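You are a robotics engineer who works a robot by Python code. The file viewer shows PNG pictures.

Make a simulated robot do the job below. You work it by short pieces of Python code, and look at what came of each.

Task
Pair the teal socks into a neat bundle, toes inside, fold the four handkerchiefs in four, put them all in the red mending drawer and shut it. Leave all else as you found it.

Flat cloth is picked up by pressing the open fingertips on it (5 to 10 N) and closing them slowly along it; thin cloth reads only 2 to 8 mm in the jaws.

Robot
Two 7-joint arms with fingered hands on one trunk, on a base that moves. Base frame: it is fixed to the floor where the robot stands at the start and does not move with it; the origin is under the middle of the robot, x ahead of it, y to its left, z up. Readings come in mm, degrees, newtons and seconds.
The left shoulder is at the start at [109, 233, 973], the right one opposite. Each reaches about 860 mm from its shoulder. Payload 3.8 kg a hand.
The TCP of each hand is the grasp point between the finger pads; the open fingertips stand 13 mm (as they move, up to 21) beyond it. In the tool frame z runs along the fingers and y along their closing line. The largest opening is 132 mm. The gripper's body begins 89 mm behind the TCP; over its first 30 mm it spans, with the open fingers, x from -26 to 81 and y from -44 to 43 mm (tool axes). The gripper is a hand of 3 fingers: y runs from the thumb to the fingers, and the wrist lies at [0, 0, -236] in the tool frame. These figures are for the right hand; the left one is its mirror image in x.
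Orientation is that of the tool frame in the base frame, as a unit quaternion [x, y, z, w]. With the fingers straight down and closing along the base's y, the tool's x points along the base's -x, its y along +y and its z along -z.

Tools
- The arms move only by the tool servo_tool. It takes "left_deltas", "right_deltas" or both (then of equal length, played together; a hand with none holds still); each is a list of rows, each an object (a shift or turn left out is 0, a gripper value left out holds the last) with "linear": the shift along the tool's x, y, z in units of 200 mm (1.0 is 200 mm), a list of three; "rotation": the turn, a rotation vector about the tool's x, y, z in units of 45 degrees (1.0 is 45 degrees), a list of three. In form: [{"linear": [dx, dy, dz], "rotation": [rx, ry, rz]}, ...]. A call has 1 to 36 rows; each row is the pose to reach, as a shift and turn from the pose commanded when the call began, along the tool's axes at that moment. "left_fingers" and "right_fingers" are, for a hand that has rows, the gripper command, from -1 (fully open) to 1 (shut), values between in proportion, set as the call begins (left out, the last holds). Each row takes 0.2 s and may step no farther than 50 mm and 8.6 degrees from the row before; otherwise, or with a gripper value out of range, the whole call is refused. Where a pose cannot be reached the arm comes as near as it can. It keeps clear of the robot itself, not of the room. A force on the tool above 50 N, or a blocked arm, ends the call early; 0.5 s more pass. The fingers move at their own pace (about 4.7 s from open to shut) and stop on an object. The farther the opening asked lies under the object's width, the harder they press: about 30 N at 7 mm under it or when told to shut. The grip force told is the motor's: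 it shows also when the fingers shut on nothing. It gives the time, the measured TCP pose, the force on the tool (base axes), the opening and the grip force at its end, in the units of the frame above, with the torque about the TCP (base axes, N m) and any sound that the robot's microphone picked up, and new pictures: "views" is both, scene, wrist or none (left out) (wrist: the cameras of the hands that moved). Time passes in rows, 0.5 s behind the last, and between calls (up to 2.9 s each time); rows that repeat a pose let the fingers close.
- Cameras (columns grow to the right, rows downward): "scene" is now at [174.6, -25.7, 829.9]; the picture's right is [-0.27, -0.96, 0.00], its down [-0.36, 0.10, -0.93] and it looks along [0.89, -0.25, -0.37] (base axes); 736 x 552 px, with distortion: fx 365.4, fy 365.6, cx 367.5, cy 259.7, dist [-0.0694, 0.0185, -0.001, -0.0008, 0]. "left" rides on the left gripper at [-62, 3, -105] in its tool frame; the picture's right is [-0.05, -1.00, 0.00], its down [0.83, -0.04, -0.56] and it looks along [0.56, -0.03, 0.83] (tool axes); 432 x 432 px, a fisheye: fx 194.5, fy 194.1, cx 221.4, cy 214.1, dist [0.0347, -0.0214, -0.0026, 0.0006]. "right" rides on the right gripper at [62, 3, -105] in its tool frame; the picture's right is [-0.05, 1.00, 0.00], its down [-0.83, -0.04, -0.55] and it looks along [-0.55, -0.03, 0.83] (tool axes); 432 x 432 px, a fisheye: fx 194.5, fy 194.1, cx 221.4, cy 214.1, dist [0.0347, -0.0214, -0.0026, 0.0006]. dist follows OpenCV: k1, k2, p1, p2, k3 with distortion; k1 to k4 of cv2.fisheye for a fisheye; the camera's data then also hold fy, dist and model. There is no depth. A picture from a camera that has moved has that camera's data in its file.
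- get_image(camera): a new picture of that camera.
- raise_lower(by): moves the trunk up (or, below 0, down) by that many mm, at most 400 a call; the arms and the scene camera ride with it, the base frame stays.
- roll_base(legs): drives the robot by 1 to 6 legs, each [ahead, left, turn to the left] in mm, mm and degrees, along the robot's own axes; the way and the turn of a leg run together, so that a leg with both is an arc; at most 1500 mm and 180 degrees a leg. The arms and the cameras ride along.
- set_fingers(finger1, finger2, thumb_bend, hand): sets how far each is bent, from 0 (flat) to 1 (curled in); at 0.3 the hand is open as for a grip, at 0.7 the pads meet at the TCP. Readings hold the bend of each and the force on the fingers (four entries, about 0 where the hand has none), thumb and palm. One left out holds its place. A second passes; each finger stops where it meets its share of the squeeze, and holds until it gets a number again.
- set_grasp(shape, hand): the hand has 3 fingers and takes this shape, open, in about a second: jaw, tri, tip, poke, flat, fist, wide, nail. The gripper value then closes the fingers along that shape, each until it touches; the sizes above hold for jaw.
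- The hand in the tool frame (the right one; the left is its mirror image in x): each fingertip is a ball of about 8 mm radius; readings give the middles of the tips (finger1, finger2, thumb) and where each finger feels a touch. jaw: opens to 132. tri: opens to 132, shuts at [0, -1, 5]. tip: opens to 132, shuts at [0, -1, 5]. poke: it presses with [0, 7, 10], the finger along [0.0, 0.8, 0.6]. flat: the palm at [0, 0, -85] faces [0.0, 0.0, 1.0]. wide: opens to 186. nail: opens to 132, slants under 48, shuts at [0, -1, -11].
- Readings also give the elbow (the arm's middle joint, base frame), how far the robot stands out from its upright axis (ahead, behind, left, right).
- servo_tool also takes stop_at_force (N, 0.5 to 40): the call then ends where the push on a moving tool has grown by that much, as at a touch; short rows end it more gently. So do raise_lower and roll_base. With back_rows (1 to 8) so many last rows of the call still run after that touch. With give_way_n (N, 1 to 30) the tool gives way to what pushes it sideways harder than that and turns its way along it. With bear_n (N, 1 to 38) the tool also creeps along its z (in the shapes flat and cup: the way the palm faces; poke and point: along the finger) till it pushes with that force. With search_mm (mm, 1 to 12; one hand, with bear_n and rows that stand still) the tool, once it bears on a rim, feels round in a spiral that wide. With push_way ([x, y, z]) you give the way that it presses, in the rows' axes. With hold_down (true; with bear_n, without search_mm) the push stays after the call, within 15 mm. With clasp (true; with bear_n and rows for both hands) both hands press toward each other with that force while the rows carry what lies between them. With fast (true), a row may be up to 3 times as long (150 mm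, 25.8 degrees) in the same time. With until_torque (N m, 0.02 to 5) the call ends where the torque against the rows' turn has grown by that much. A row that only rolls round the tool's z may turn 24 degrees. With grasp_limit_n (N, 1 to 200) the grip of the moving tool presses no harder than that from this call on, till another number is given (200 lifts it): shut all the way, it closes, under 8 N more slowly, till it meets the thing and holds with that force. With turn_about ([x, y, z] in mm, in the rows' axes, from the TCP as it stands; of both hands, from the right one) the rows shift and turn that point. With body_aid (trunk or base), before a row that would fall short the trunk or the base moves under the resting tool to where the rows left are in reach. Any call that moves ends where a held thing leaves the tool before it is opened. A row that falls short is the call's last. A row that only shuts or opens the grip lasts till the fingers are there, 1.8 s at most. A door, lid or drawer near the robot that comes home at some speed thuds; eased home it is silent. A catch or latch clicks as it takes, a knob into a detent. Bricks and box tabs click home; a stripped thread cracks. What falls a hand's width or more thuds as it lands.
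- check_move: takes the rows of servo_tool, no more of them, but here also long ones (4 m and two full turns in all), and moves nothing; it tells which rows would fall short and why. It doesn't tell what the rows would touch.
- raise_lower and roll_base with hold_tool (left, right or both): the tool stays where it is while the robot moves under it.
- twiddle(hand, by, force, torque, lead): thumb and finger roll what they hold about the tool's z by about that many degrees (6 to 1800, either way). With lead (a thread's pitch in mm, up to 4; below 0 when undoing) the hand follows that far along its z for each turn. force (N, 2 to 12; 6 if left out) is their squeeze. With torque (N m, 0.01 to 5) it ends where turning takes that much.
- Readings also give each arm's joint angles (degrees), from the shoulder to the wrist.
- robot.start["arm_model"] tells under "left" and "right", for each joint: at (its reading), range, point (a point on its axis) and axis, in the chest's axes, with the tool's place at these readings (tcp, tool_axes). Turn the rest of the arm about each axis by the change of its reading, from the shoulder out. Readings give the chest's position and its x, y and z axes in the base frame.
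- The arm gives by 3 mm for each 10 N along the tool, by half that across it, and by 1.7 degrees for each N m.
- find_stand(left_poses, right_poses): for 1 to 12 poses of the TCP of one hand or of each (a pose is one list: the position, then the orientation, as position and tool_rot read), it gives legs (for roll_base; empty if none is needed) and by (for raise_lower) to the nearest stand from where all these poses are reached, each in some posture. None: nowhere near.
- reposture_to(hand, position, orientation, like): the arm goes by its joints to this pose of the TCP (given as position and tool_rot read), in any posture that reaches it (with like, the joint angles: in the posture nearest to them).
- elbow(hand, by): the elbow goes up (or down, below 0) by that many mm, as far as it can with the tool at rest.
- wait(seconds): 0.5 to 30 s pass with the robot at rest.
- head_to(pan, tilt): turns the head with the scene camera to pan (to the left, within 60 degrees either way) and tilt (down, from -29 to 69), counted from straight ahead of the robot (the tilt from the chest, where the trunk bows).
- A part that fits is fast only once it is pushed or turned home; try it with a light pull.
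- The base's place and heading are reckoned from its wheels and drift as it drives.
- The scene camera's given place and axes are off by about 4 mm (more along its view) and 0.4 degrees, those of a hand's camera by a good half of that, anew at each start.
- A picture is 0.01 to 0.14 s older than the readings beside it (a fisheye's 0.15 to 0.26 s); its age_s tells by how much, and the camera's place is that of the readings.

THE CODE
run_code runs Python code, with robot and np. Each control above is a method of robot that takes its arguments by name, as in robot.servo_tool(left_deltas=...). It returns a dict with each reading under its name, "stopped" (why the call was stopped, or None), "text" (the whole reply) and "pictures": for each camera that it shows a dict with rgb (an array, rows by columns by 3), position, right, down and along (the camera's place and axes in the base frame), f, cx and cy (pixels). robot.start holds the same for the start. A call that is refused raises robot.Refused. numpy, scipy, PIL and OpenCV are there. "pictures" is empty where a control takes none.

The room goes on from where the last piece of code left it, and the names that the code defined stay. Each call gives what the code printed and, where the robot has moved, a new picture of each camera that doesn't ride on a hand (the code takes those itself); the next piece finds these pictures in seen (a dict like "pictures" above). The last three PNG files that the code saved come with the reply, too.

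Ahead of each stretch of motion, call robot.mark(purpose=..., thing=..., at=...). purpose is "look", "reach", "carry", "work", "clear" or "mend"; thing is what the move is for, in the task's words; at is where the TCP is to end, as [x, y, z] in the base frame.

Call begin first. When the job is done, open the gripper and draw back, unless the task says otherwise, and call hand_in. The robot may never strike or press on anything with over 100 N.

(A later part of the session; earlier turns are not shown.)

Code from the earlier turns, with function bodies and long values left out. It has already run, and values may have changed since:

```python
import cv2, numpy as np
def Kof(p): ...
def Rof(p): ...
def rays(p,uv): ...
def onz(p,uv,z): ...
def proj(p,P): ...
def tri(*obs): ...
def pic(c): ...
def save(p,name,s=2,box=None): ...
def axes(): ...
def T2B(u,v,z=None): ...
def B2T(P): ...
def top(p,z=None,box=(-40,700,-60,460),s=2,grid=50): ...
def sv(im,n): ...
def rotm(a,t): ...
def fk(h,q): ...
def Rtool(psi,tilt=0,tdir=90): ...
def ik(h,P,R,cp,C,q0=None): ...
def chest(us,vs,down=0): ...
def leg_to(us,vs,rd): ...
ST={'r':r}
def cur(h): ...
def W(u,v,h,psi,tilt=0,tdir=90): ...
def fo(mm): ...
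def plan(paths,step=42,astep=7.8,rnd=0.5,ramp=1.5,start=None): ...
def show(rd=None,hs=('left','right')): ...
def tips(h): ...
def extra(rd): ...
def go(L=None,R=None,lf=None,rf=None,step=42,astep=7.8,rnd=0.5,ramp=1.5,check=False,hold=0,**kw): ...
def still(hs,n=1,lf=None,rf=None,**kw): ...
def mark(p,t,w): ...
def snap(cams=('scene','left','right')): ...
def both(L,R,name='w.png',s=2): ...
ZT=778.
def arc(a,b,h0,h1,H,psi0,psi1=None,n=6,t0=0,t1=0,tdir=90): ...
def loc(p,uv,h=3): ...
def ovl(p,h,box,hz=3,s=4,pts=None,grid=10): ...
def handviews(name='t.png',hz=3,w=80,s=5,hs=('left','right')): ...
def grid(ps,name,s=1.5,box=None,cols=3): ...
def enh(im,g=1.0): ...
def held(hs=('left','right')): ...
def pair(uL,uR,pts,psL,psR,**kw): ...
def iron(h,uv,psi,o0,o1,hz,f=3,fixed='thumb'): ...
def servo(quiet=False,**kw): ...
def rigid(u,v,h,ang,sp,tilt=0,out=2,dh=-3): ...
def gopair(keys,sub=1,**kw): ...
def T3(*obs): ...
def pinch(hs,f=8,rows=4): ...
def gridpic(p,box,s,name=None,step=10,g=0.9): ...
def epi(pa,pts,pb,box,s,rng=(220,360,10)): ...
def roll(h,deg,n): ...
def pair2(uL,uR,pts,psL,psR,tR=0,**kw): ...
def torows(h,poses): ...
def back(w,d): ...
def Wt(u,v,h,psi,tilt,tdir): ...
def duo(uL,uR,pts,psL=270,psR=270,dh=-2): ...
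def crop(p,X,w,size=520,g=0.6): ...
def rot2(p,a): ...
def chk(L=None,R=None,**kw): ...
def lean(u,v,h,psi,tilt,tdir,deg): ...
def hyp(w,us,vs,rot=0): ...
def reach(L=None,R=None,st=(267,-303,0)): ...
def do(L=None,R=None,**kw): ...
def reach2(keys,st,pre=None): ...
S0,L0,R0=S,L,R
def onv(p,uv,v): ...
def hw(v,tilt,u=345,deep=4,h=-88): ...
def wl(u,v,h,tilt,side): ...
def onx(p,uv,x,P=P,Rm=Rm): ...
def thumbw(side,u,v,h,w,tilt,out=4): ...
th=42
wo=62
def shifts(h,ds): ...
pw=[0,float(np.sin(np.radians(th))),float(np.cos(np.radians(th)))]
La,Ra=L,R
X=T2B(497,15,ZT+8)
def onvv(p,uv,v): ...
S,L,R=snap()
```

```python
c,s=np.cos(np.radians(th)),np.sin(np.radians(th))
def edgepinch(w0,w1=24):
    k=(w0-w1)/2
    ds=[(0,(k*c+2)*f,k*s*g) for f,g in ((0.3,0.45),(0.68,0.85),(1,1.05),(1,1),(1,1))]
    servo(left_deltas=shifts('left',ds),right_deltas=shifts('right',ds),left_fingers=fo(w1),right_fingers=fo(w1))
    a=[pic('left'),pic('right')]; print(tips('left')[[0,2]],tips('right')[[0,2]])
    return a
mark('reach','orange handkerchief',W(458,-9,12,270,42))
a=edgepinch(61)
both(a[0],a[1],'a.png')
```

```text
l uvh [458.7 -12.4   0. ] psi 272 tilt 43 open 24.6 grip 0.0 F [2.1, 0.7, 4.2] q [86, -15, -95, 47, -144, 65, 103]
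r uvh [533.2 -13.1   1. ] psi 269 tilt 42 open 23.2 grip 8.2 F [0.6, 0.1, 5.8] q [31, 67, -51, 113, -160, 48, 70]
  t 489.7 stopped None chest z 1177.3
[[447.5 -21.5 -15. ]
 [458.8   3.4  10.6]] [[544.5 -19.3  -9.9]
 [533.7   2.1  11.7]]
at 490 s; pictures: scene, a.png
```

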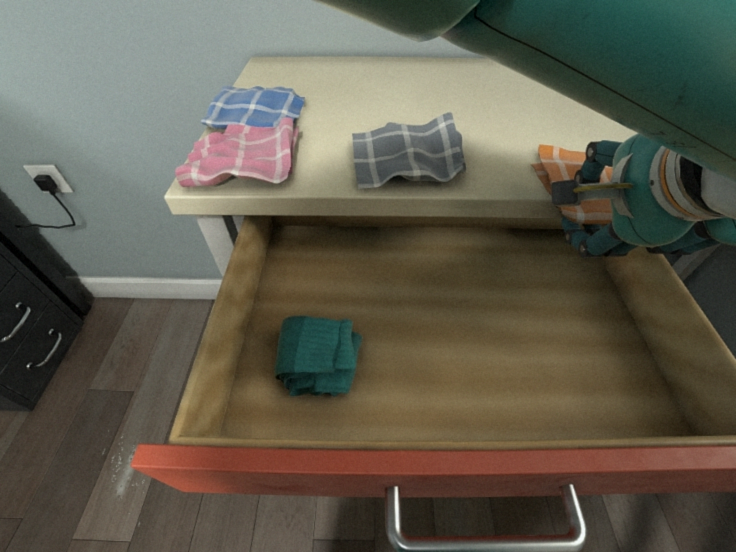

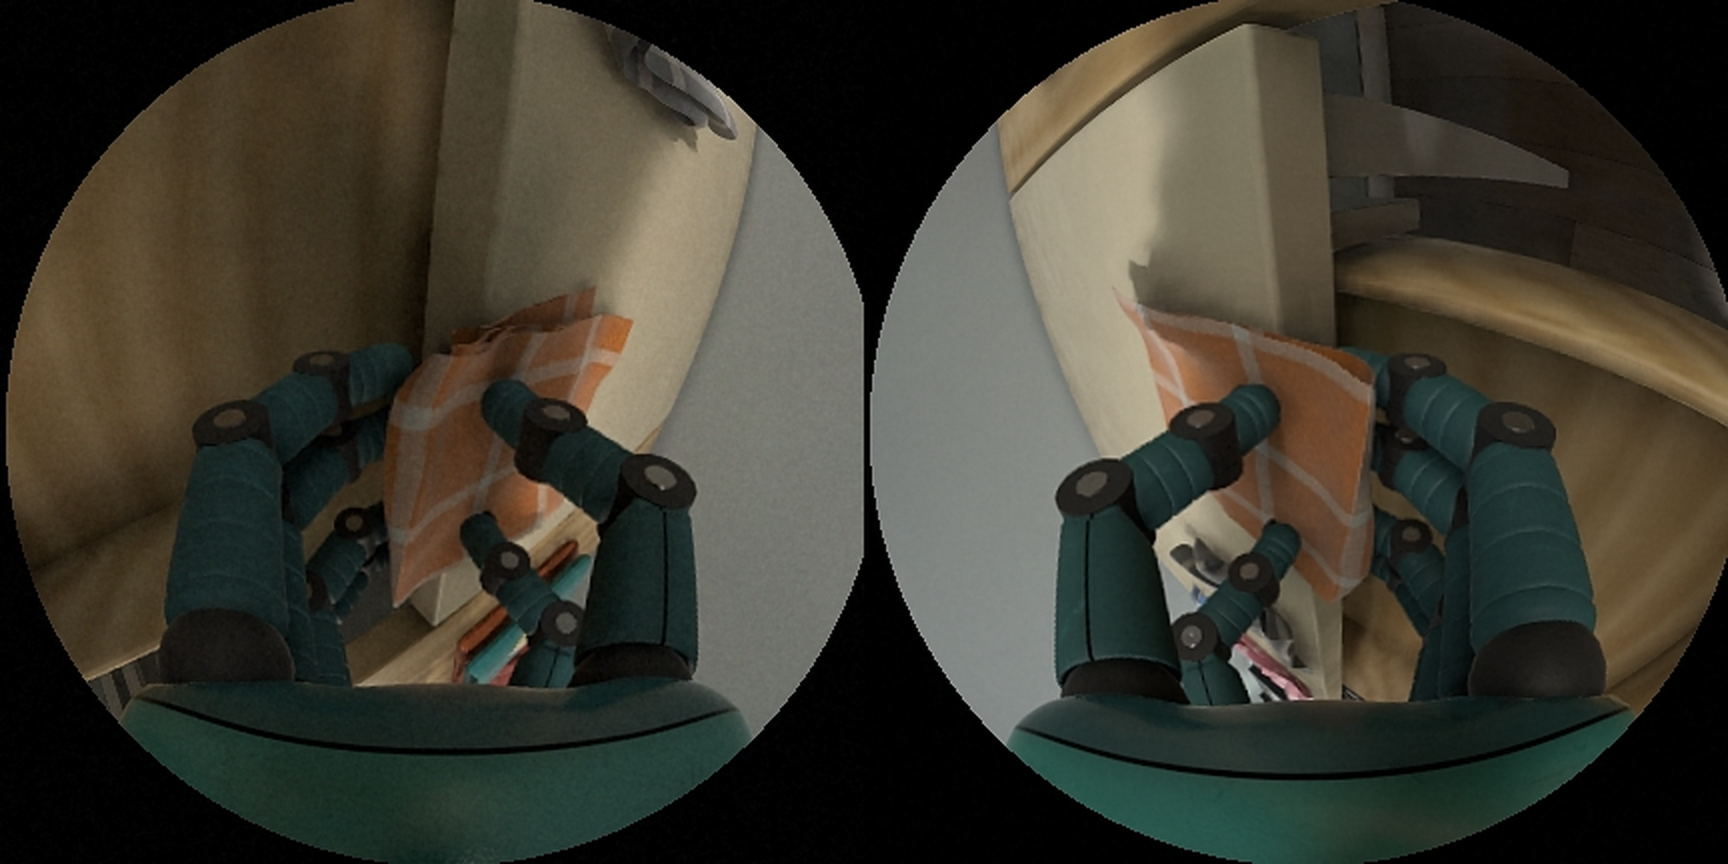

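```python
ds=[(0,2,4),(0,4.5,8),(0,6,11),(0,6,13),(0,6,14),(0,6,14)]
servo(left_deltas=shifts('left',ds),right_deltas=shifts('right',ds),left_fingers=1,right_fingers=1)
S,L,R=snap(); both(L,R,'a.png'); print(tips('left'),tips('right'))
```

```text
l uvh [458.9  -8.3  13. ] psi 272 tilt 42 open 6.4 grip 4.7 F [-1.3, -0.5, 0.1] q [88, -14, -94, 49, -143, 66, 102]
r uvh [533.5  -9.7  13.1] psi 268 tilt 42 open 5.5 grip 5.0 F [-2.4, 0.2, 1.7] q [32, 68, -50, 114, -158, 50, 69]
  t 491.8 stopped None chest z 1177.1
[[447.7  -6.9   5.8]
 [471.3  -5.9  10.5]
 [459.1   4.2  21.2]] [[545.5 -12.7   3.6]
 [521.1 -12.4   5.5]
 [533.6  -2.2  17.2]]
at 492 s; pictures: scene, a.png
```

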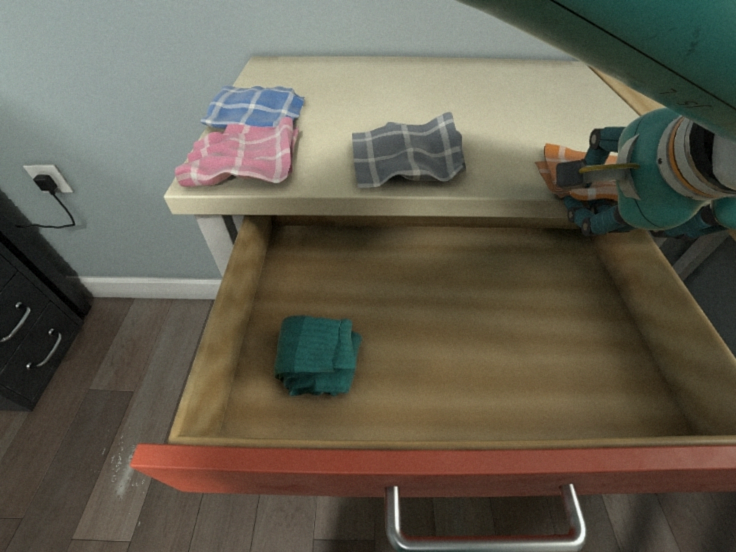

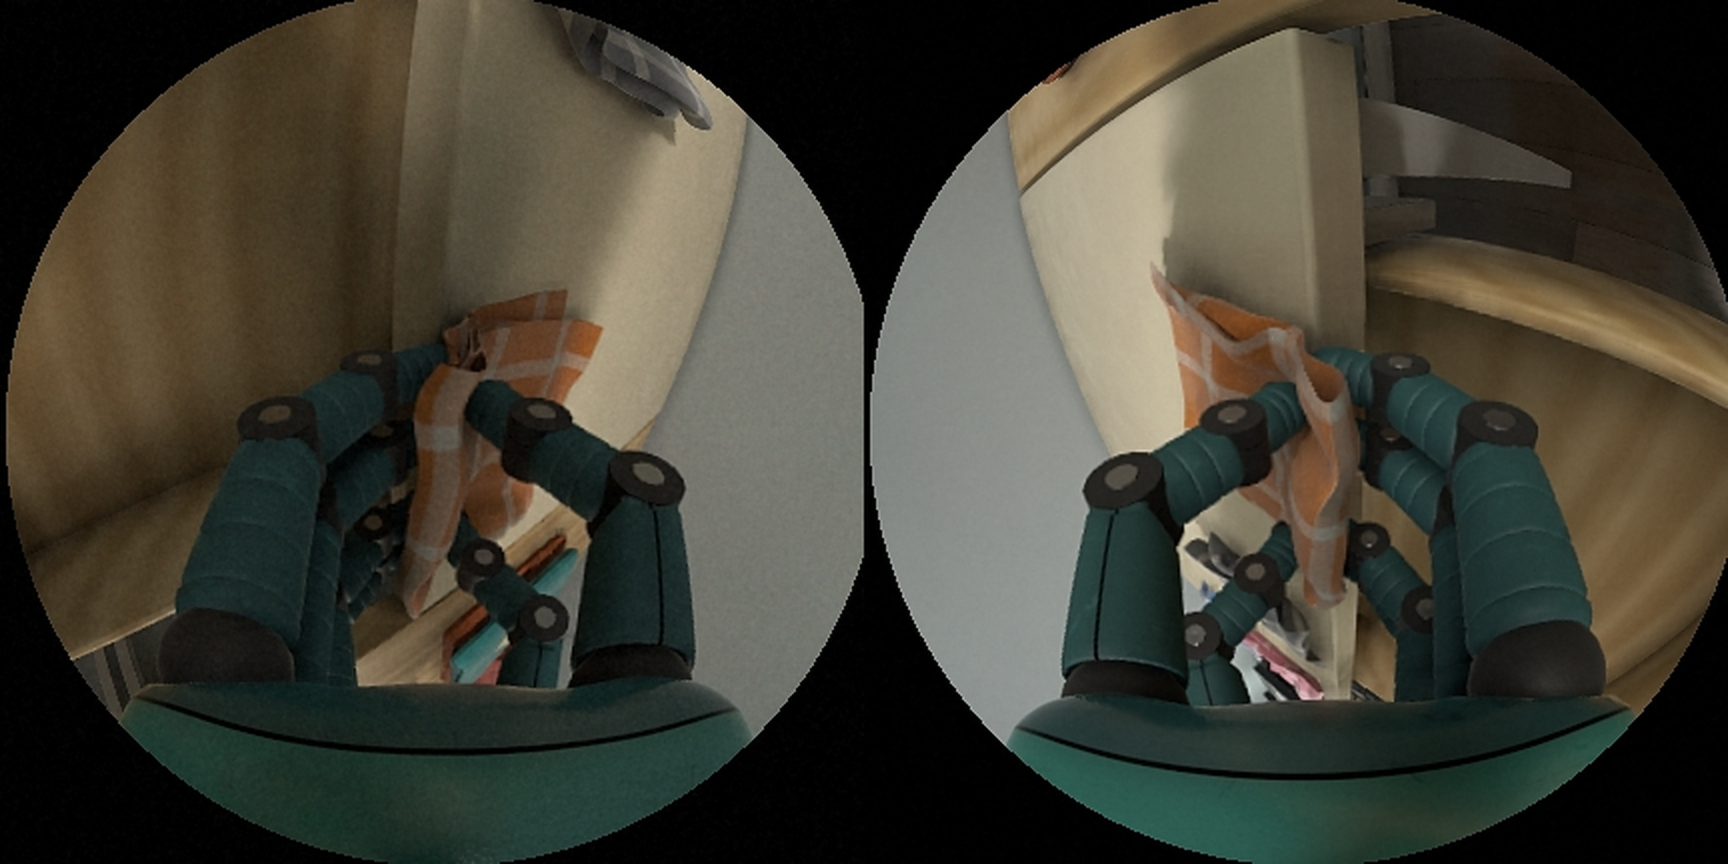

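```python
sp=74.6
K=[(496,-9,13,0,sp,42,4,0),(496,-9,22,0,sp,42,4,0),(496,-2,70,0,sp,35,4,0),(494,-4,116,0,sp,26,4,0),(486,-42,112,0,sp,25,4,0),(482,-50,60,0,sp,25,4,0),(482,-46,8,0,sp,25,4,0)]
st=[3.5,16,20,20,24,20]
def dopair(K,**kw):
    keys=np.array(K,float); pts=[rigid(*k) for k in keys[1:]]
    return do(L=[p[0] for p in pts],R=[p[1] for p in pts],**kw)
mark('carry','orange handkerchief',rigid(*K[-1])[0])
dopair(K,step=st)
S,L,R=snap(); both(L,R,'a.png'); save(S,'s.png',3,(440,130,736,430))
held()
```

```text
l uvh [445.1 -44.6   7.4] psi 271 tilt 26 open 0.9 grip 29.6 F [1.0, -0.9, 0.4] q [87, -9, -86, 54, -128, 69, 90]
r uvh [519.4 -44.8   6.8] psi 269 tilt 25 open 0.0 grip 28.9 F [0.1, 1.9, 0.9] q [42, 70, -55, 114, -134, 59, 60]
  t 495.8 stopped None chest z 1177.3
at 496 s; pictures: scene, a.png, s.png
```

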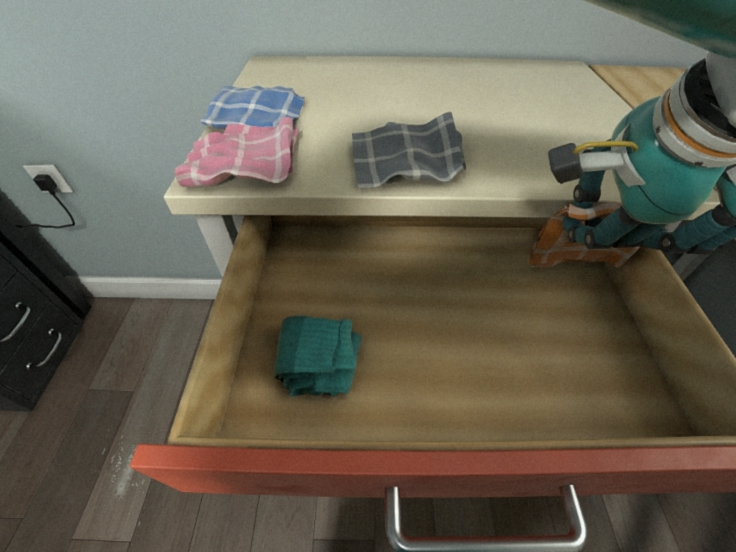

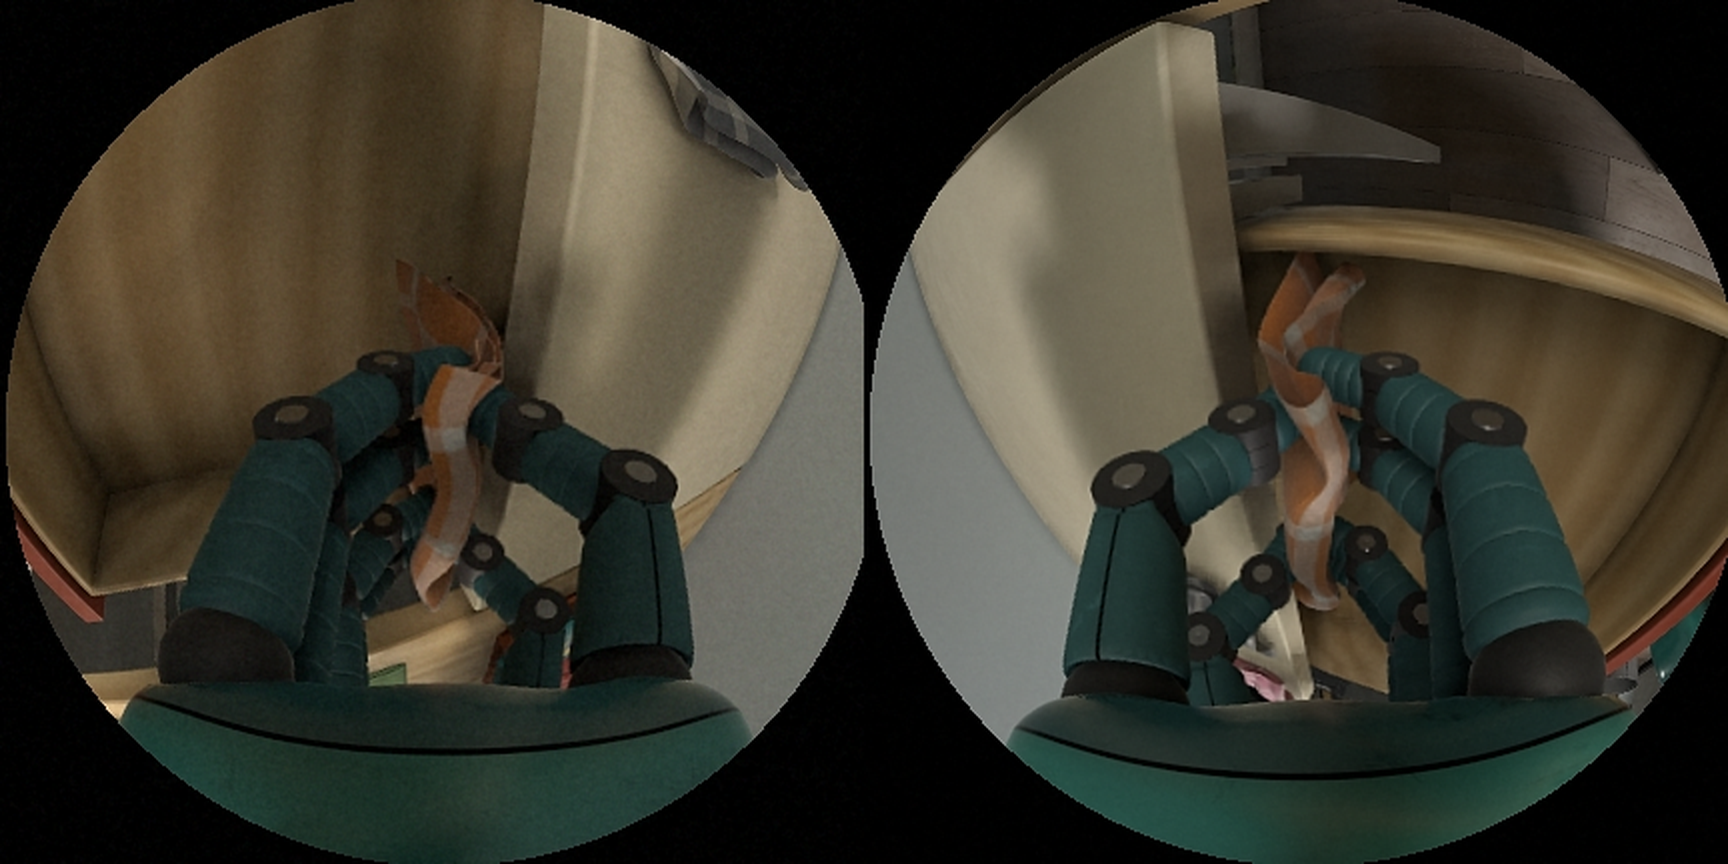

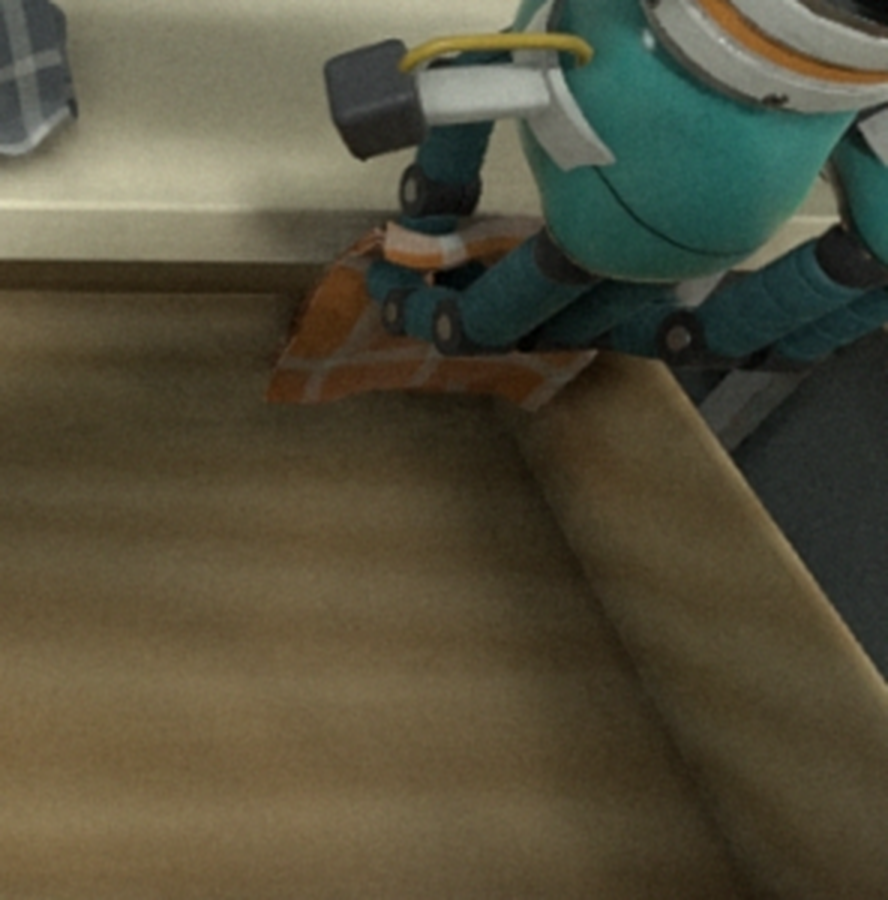

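```python
print('near-left',T3((S,(529,263.5)),(L,(198.5,129.5))),'near-right',T3((S,(618,267)),(R,(249,139))))
X=T2B(482,-45,ZT-60)
sv(np.concatenate([crop(L,X,110,640),crop(S,X,110,640),crop(R,X,110,640)],1),'t.png')
```

```text
near-left (array([419.2, -33.5, -70.7]), [3.0, 3.0]) near-right (array([536.7, -34.7, -77.4]), [0.1, 0.1])
at 496 s; pictures: t.png
```

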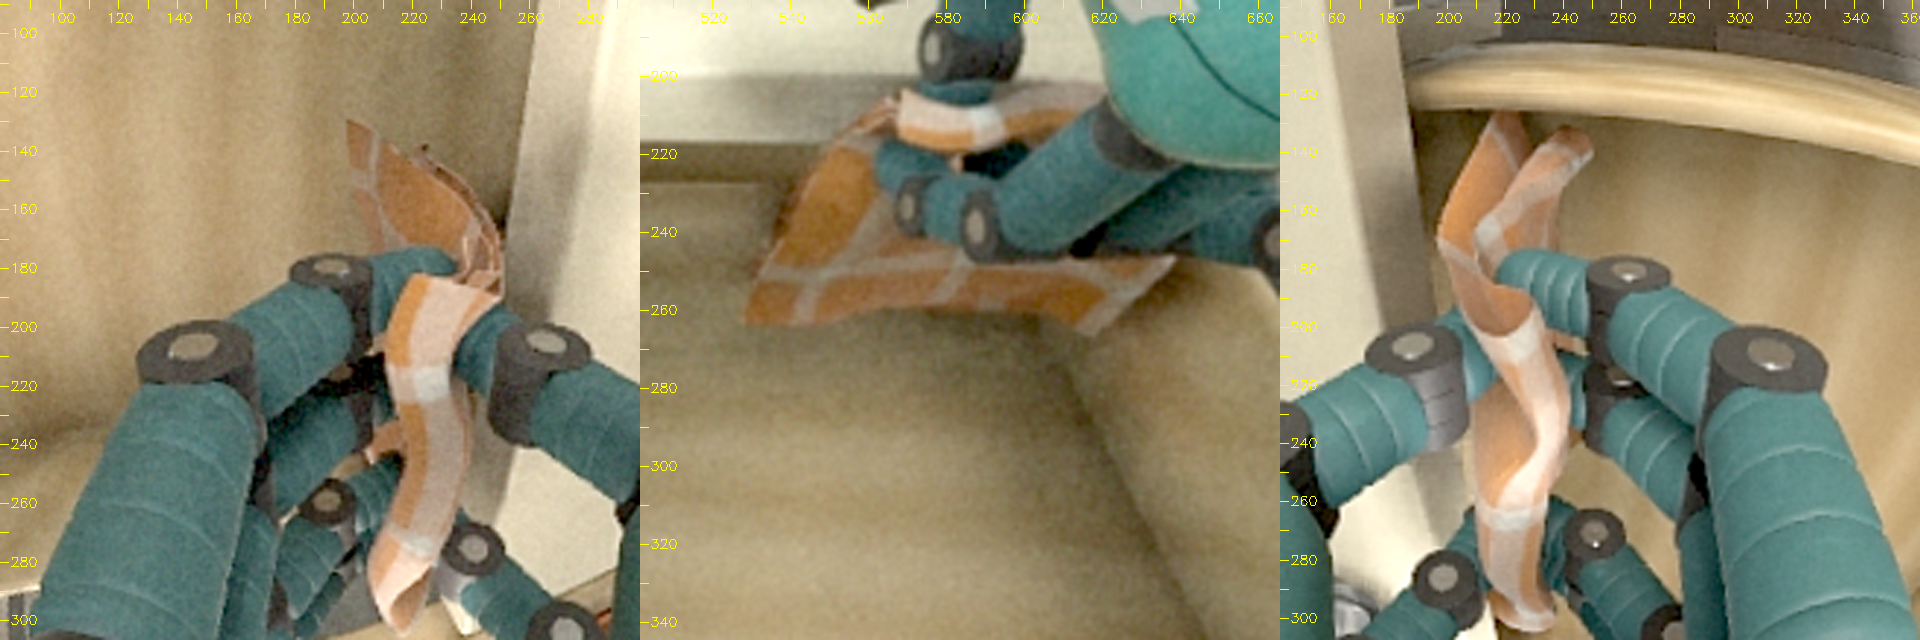

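```python
uB=480
K=[(482,-45,7,0,sp,25,4,0),(uB,-42,-10,0,sp,25,4,0),(uB,-48,-23,0,sp,25,4,0),(uB,-68,-42,0,sp,25,4,0),(uB,-108,-78,0,sp,26,4,0),(uB,-132,-95,0,sp,26,4,0)]
mark('carry','orange handkerchief',rigid(*K[-1])[0])
dopair(K,step=[16,16,20,22,15])
S,L,R=snap(); both(L,R,'a.png'); save(S,'s.png',3,(440,200,736,480))
```

```text
l uvh [ 442.4 -132.8  -94.6] psi 271 tilt 26 open 0.9 grip 29.8 F [0.9, -0.8, 0.6] q [75, -14, -97, 57, -139, 67, 104]
r uvh [ 516.3 -131.9  -94.7] psi 269 tilt 26 open 0.0 grip 30.1 F [0.0, 2.1, 1.1] q [25, 65, -58, 116, -157, 52, 70]
  t 498.5 stopped None chest z 1177.0
at 499 s; pictures: scene, a.png, s.png
```

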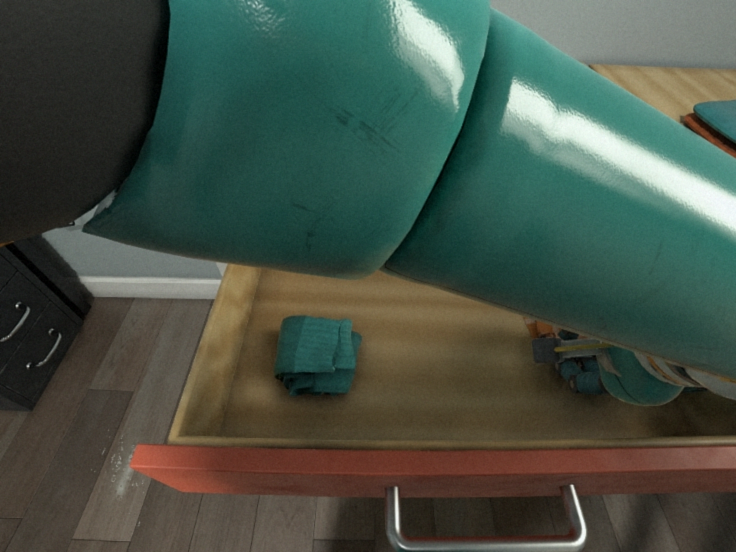

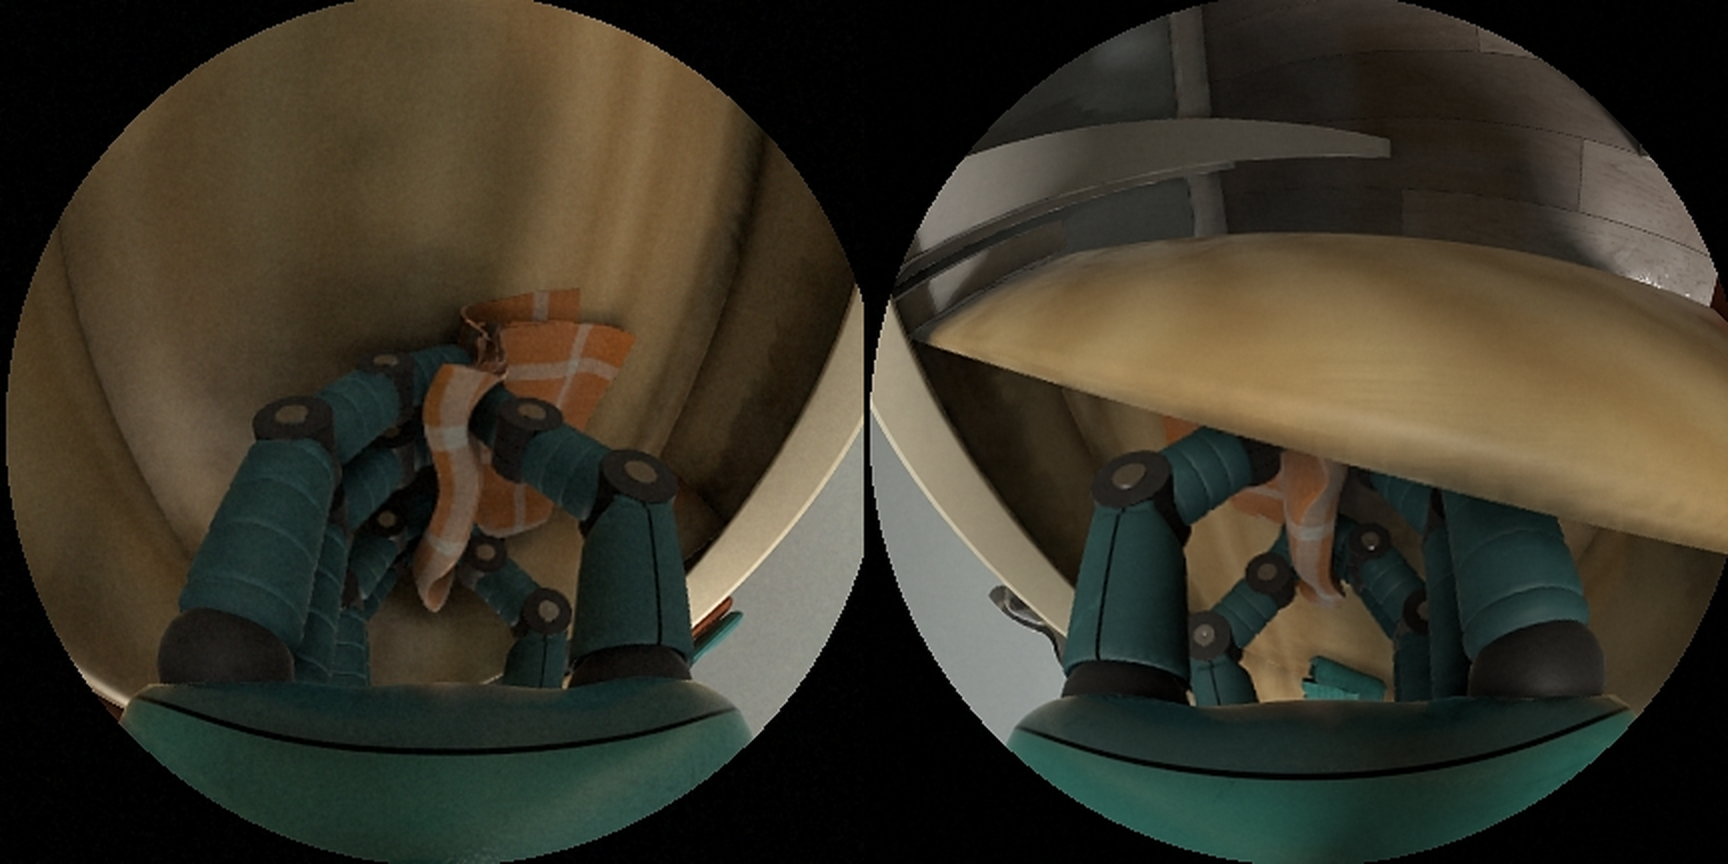

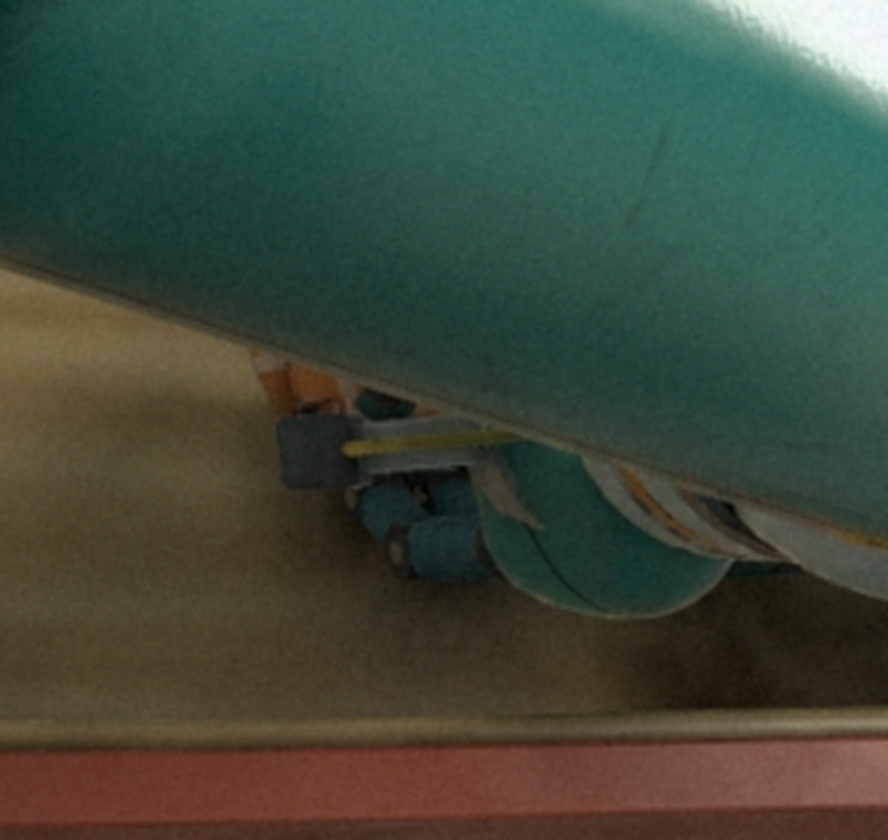

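```python
K=[K[-1],(uB-0.5,-137,-91,0,sp,24,4,0),(uB-0.5,-143,-86,0,sp,20,4,0)]
mark('clear','orange handkerchief',rigid(*K[-1])[0])
dopair(K,step=3,astep=2,ramp=1,lf=44,rf=44)
S,L,R=snap(); both(L,R,'a.png')
```

```text
l uvh [ 442.5 -142.3  -85.9] psi 271 tilt 20 open 42.9 grip 0.1 F [0.4, 0.4, -0.5] q [76, -13, -93, 58, -134, 68, 100]
r uvh [ 517.4 -143.8  -85.6] psi 269 tilt 21 open 44.9 grip 0.0 F [0.3, 0.5, 0.7] q [29, 68, -60, 117, -148, 55, 68]
  t 500.4 stopped None chest z 1177.7
at 500 s; pictures: scene, a.png
```

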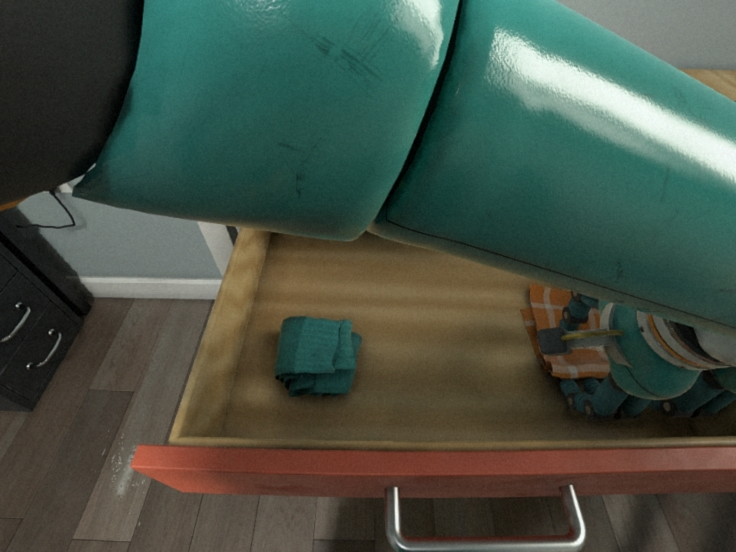

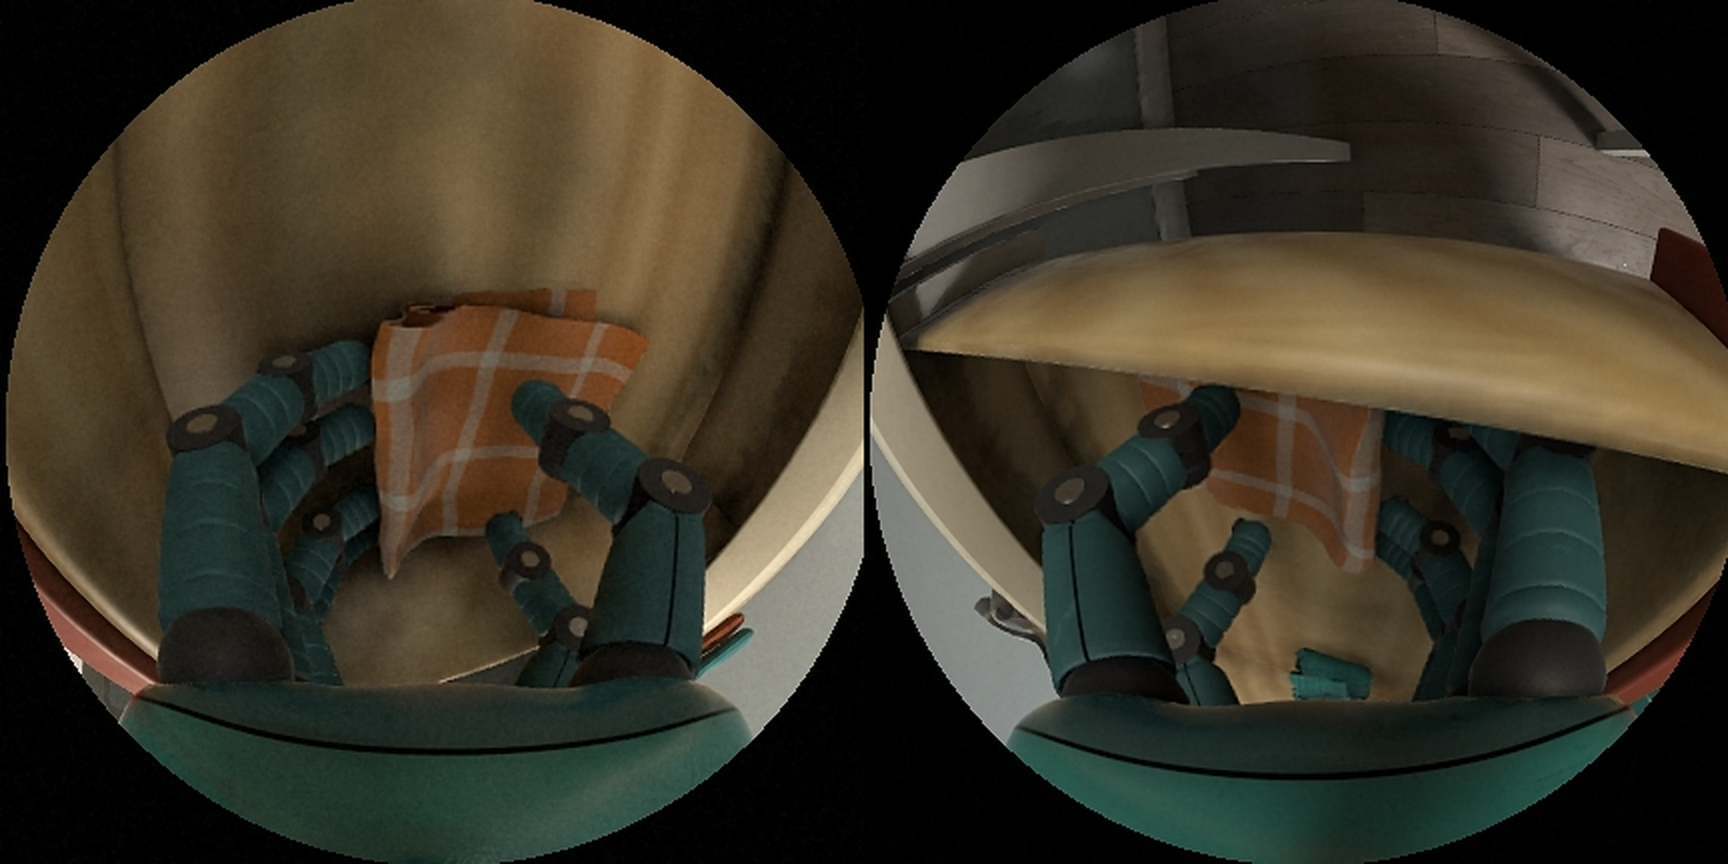

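```python
K=[K[-1],(uB-0.5,-156,-89,0,sp,11,4,0)]
mark('clear','orange handkerchief',rigid(*K[-1])[0])
dopair(K,step=6,astep=4,ramp=1)
S,L,R=snap(); both(L,R,'a.png')
```

```text
l uvh [ 442.7 -157.2  -89. ] psi 270 tilt 12 open 42.9 grip 0.1 F [0.4, 0.0, 0.1] q [75, -13, -89, 55, -125, 67, 91]
r uvh [ 517.3 -155.2  -88.7] psi 270 tilt 12 open 44.9 grip 0.1 F [0.1, 0.4, 0.7] q [34, 67, -62, 114, -134, 58, 61]
  t 501.6 stopped None chest z 1177.7
at 502 s; pictures: scene, a.png
```

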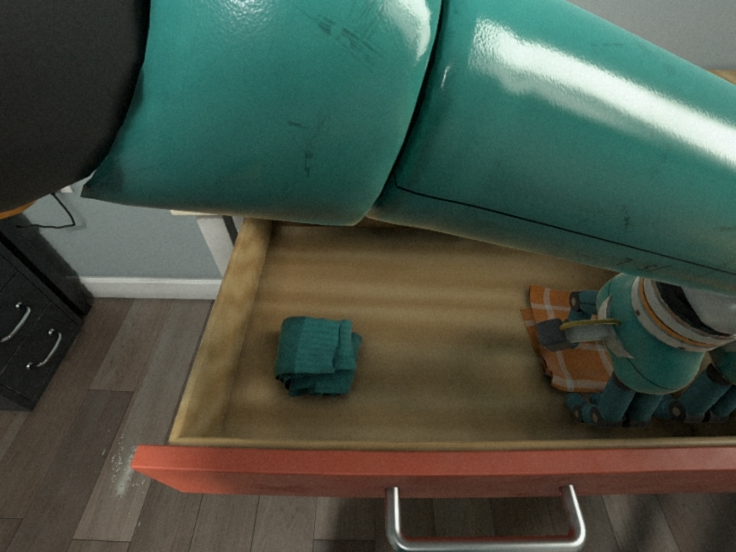

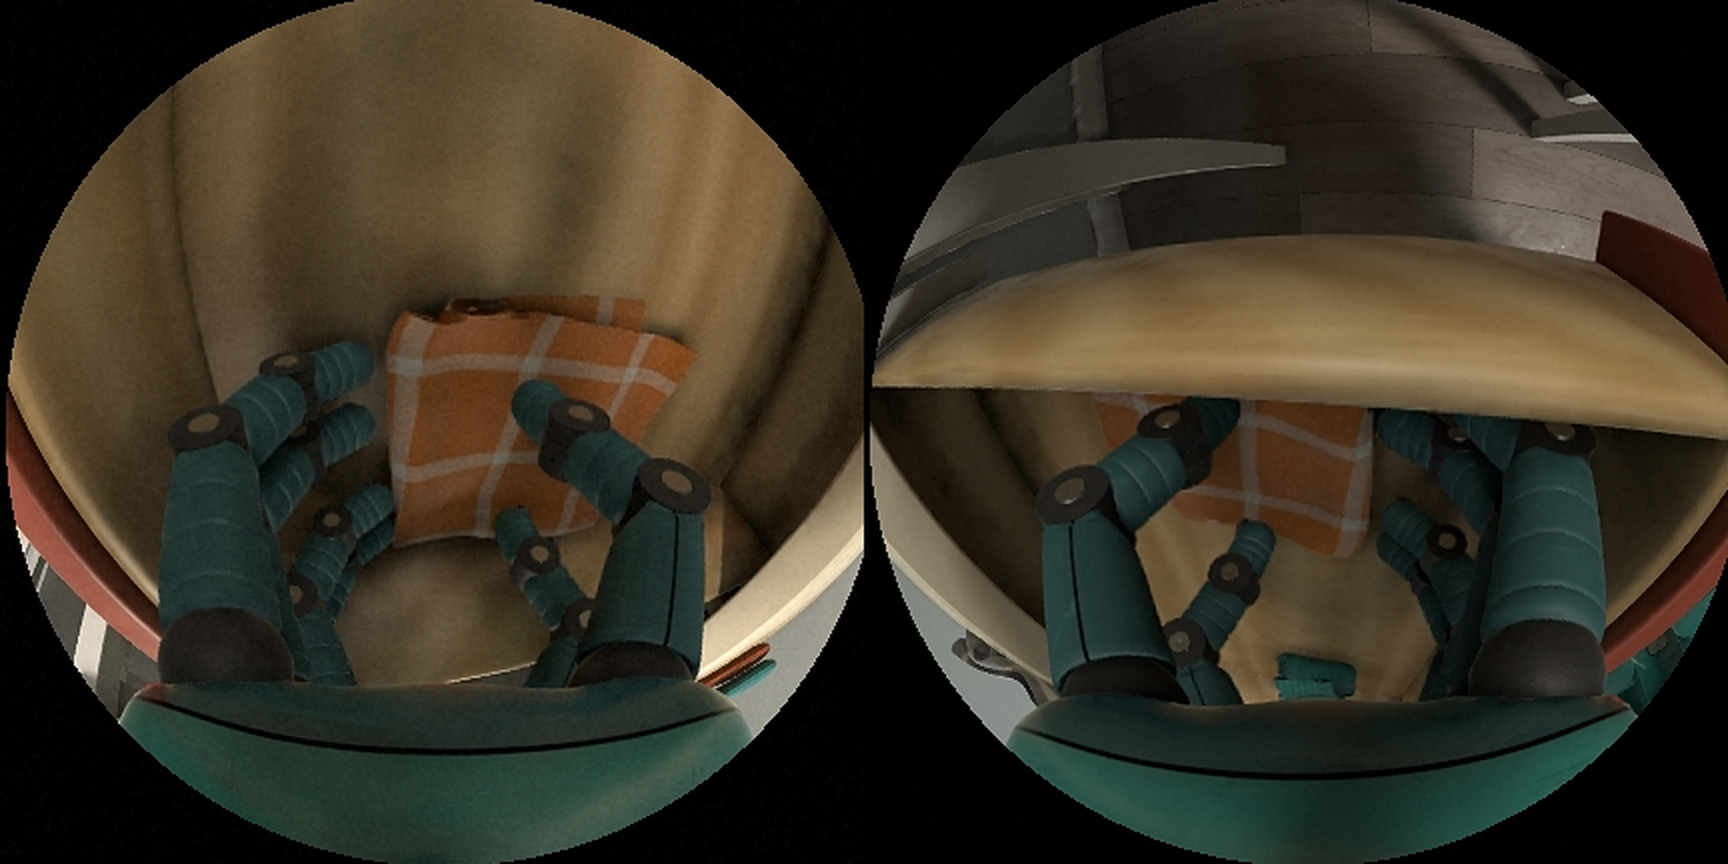

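```python
wo=72
def tpair(ul,ur,vl,vr,h,w=None,t=None):
    return [thumbw('left',ul,vl,h,w or wo,t or th),thumbw('right',ur,vr,h,w or wo,t or th)]
P1=rigid(478,-157,-62,0,76,10,4,0); P2=rigid(440,-130,-5,0,78,16,4,0); P3=tpair(270,348,-10,-8,50,t=32); P4=tpair(234,311,28,32,46); P5=tpair(234,311,44,48,32)
PP=[P1,P2,P3,P4,P5]
mark('reach','gray handkerchief',P5[0])
do(L=[p[0] for p in PP],R=[p[1] for p in PP],lf=wo,rf=wo,step=[22,36,42,30,14])
S,L,R=snap(); both(L,R,'a.png'); save(S,'s.png',3,(440,230,736,450))
print(tips('left'),tips('right'))
```

```text
l uvh [234.3   8.6   6.4] psi 272 tilt 42 open 72.8 grip 0.1 F [0.6, 0.2, 0.4] q [80, 27, -96, 96, -155, 70, 108]
r uvh [309.9  11.1   5.7] psi 268 tilt 42 open 71.3 grip 0.1 F [0.8, 0.8, 1.0] q [61, 40, -76, 105, -164, 71, 91]
  t 504.7 stopped None chest z 1177.0
[[223.3 -19.2 -27.1]
 [247.6 -21.1 -26.1]
 [233.9  45.7  33.6]] [[320.5 -18.  -28.3]
 [296.3 -18.7 -27.3]
 [310.4  47.1  33.3]]
at 505 s; pictures: scene, a.png, s.png
```

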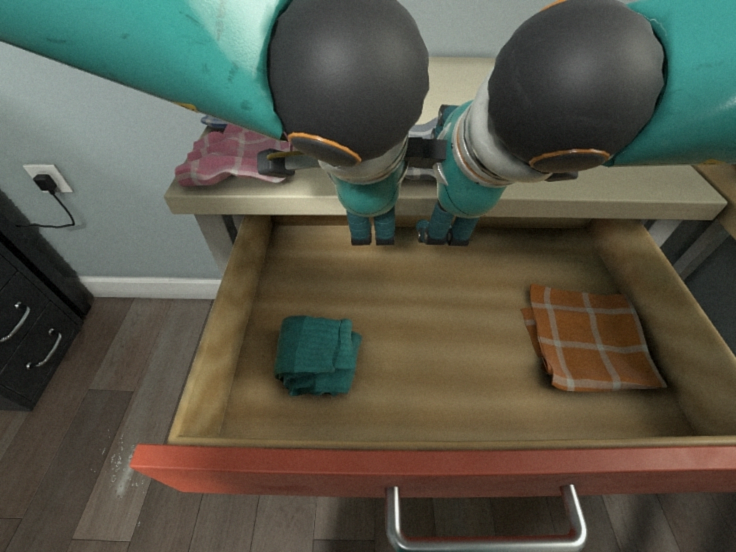

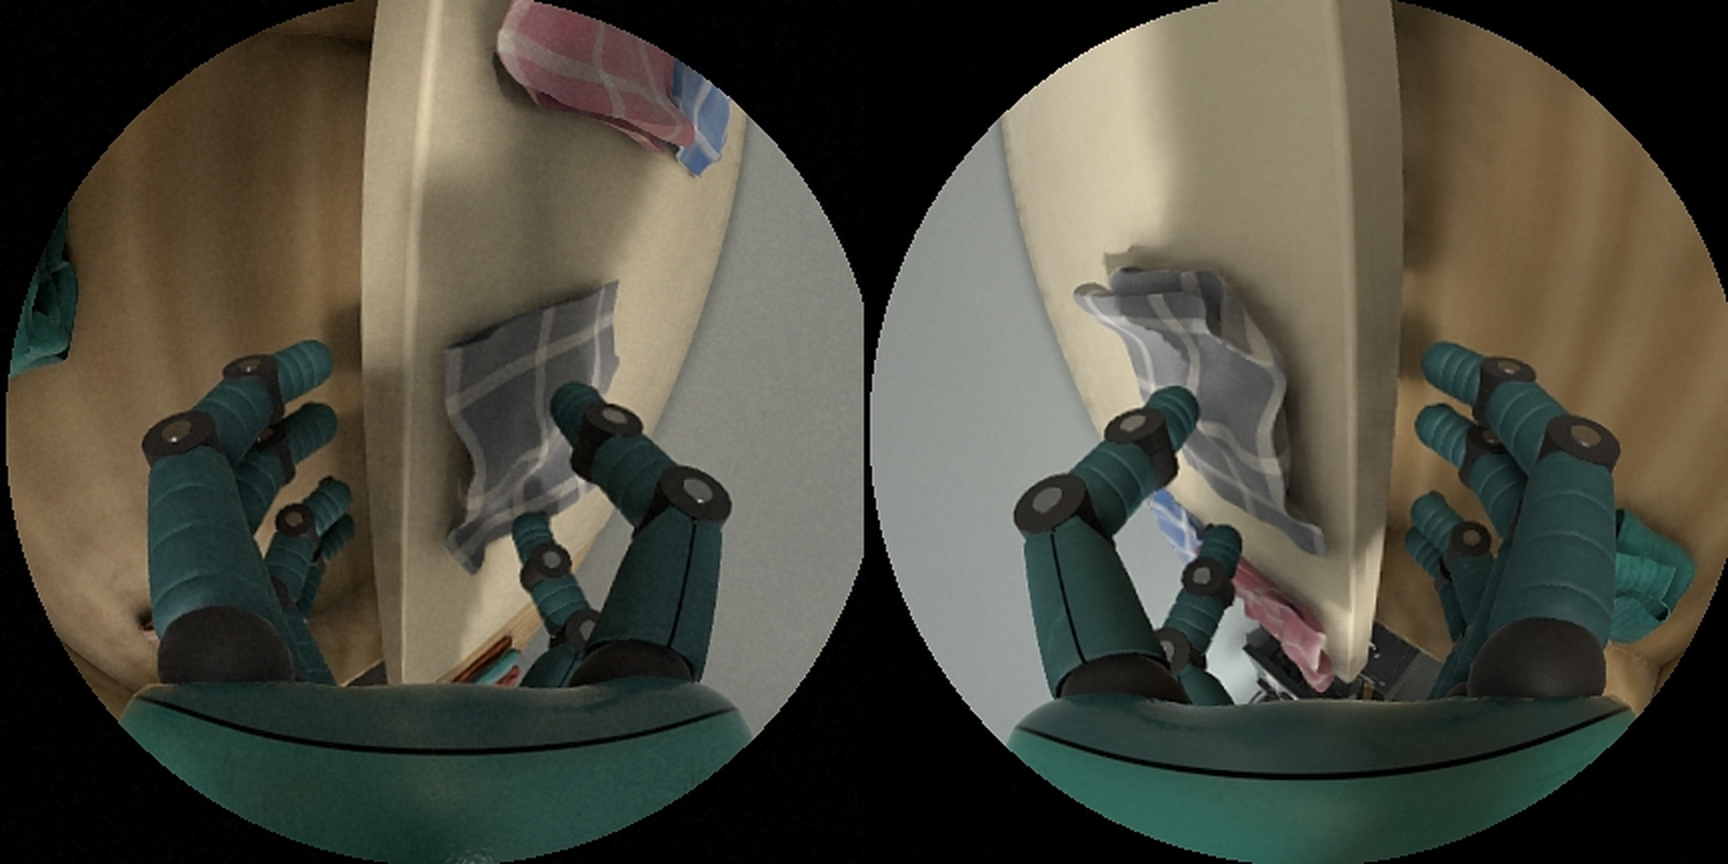

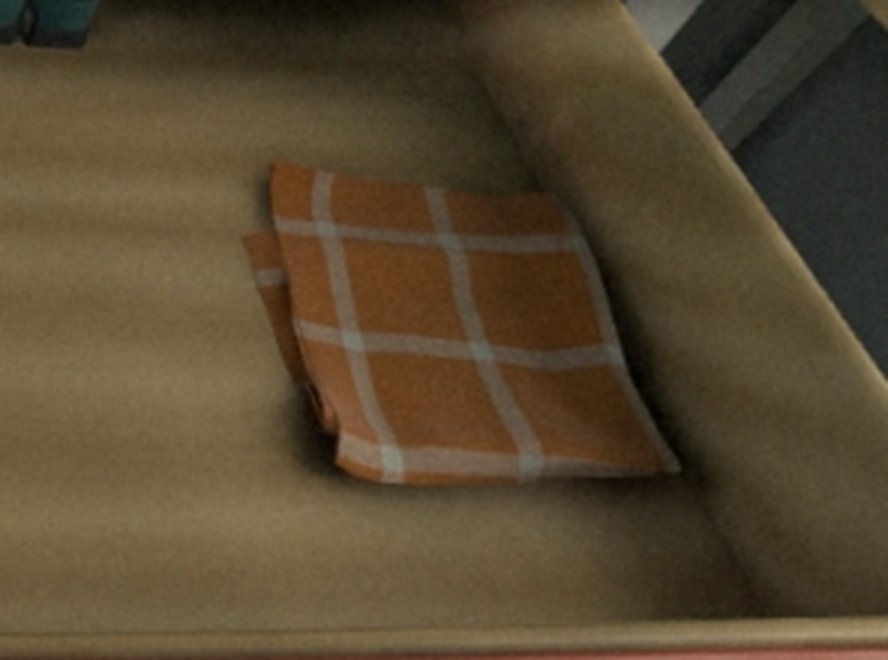

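```python
X=T2B(272,25,ZT+10)
sv(np.concatenate([crop(L,X,90,900),crop(R,X,90,900)],1),'t.png')
a=ovl(S0,None,(190,370,-20,170),8,4); sv(a,'s.png')
print('edge L',loc(L,(208,150),0),loc(L,(205,250),0),'R',loc(R,(243,150),0),loc(R,(244,250),0))
```

```text
edge L [[200.    2.4]] [[279.1   3.1]] R [[345.4  -1.5]] [[270.2  -1.3]]
at 505 s; pictures: t.png, s.png
```

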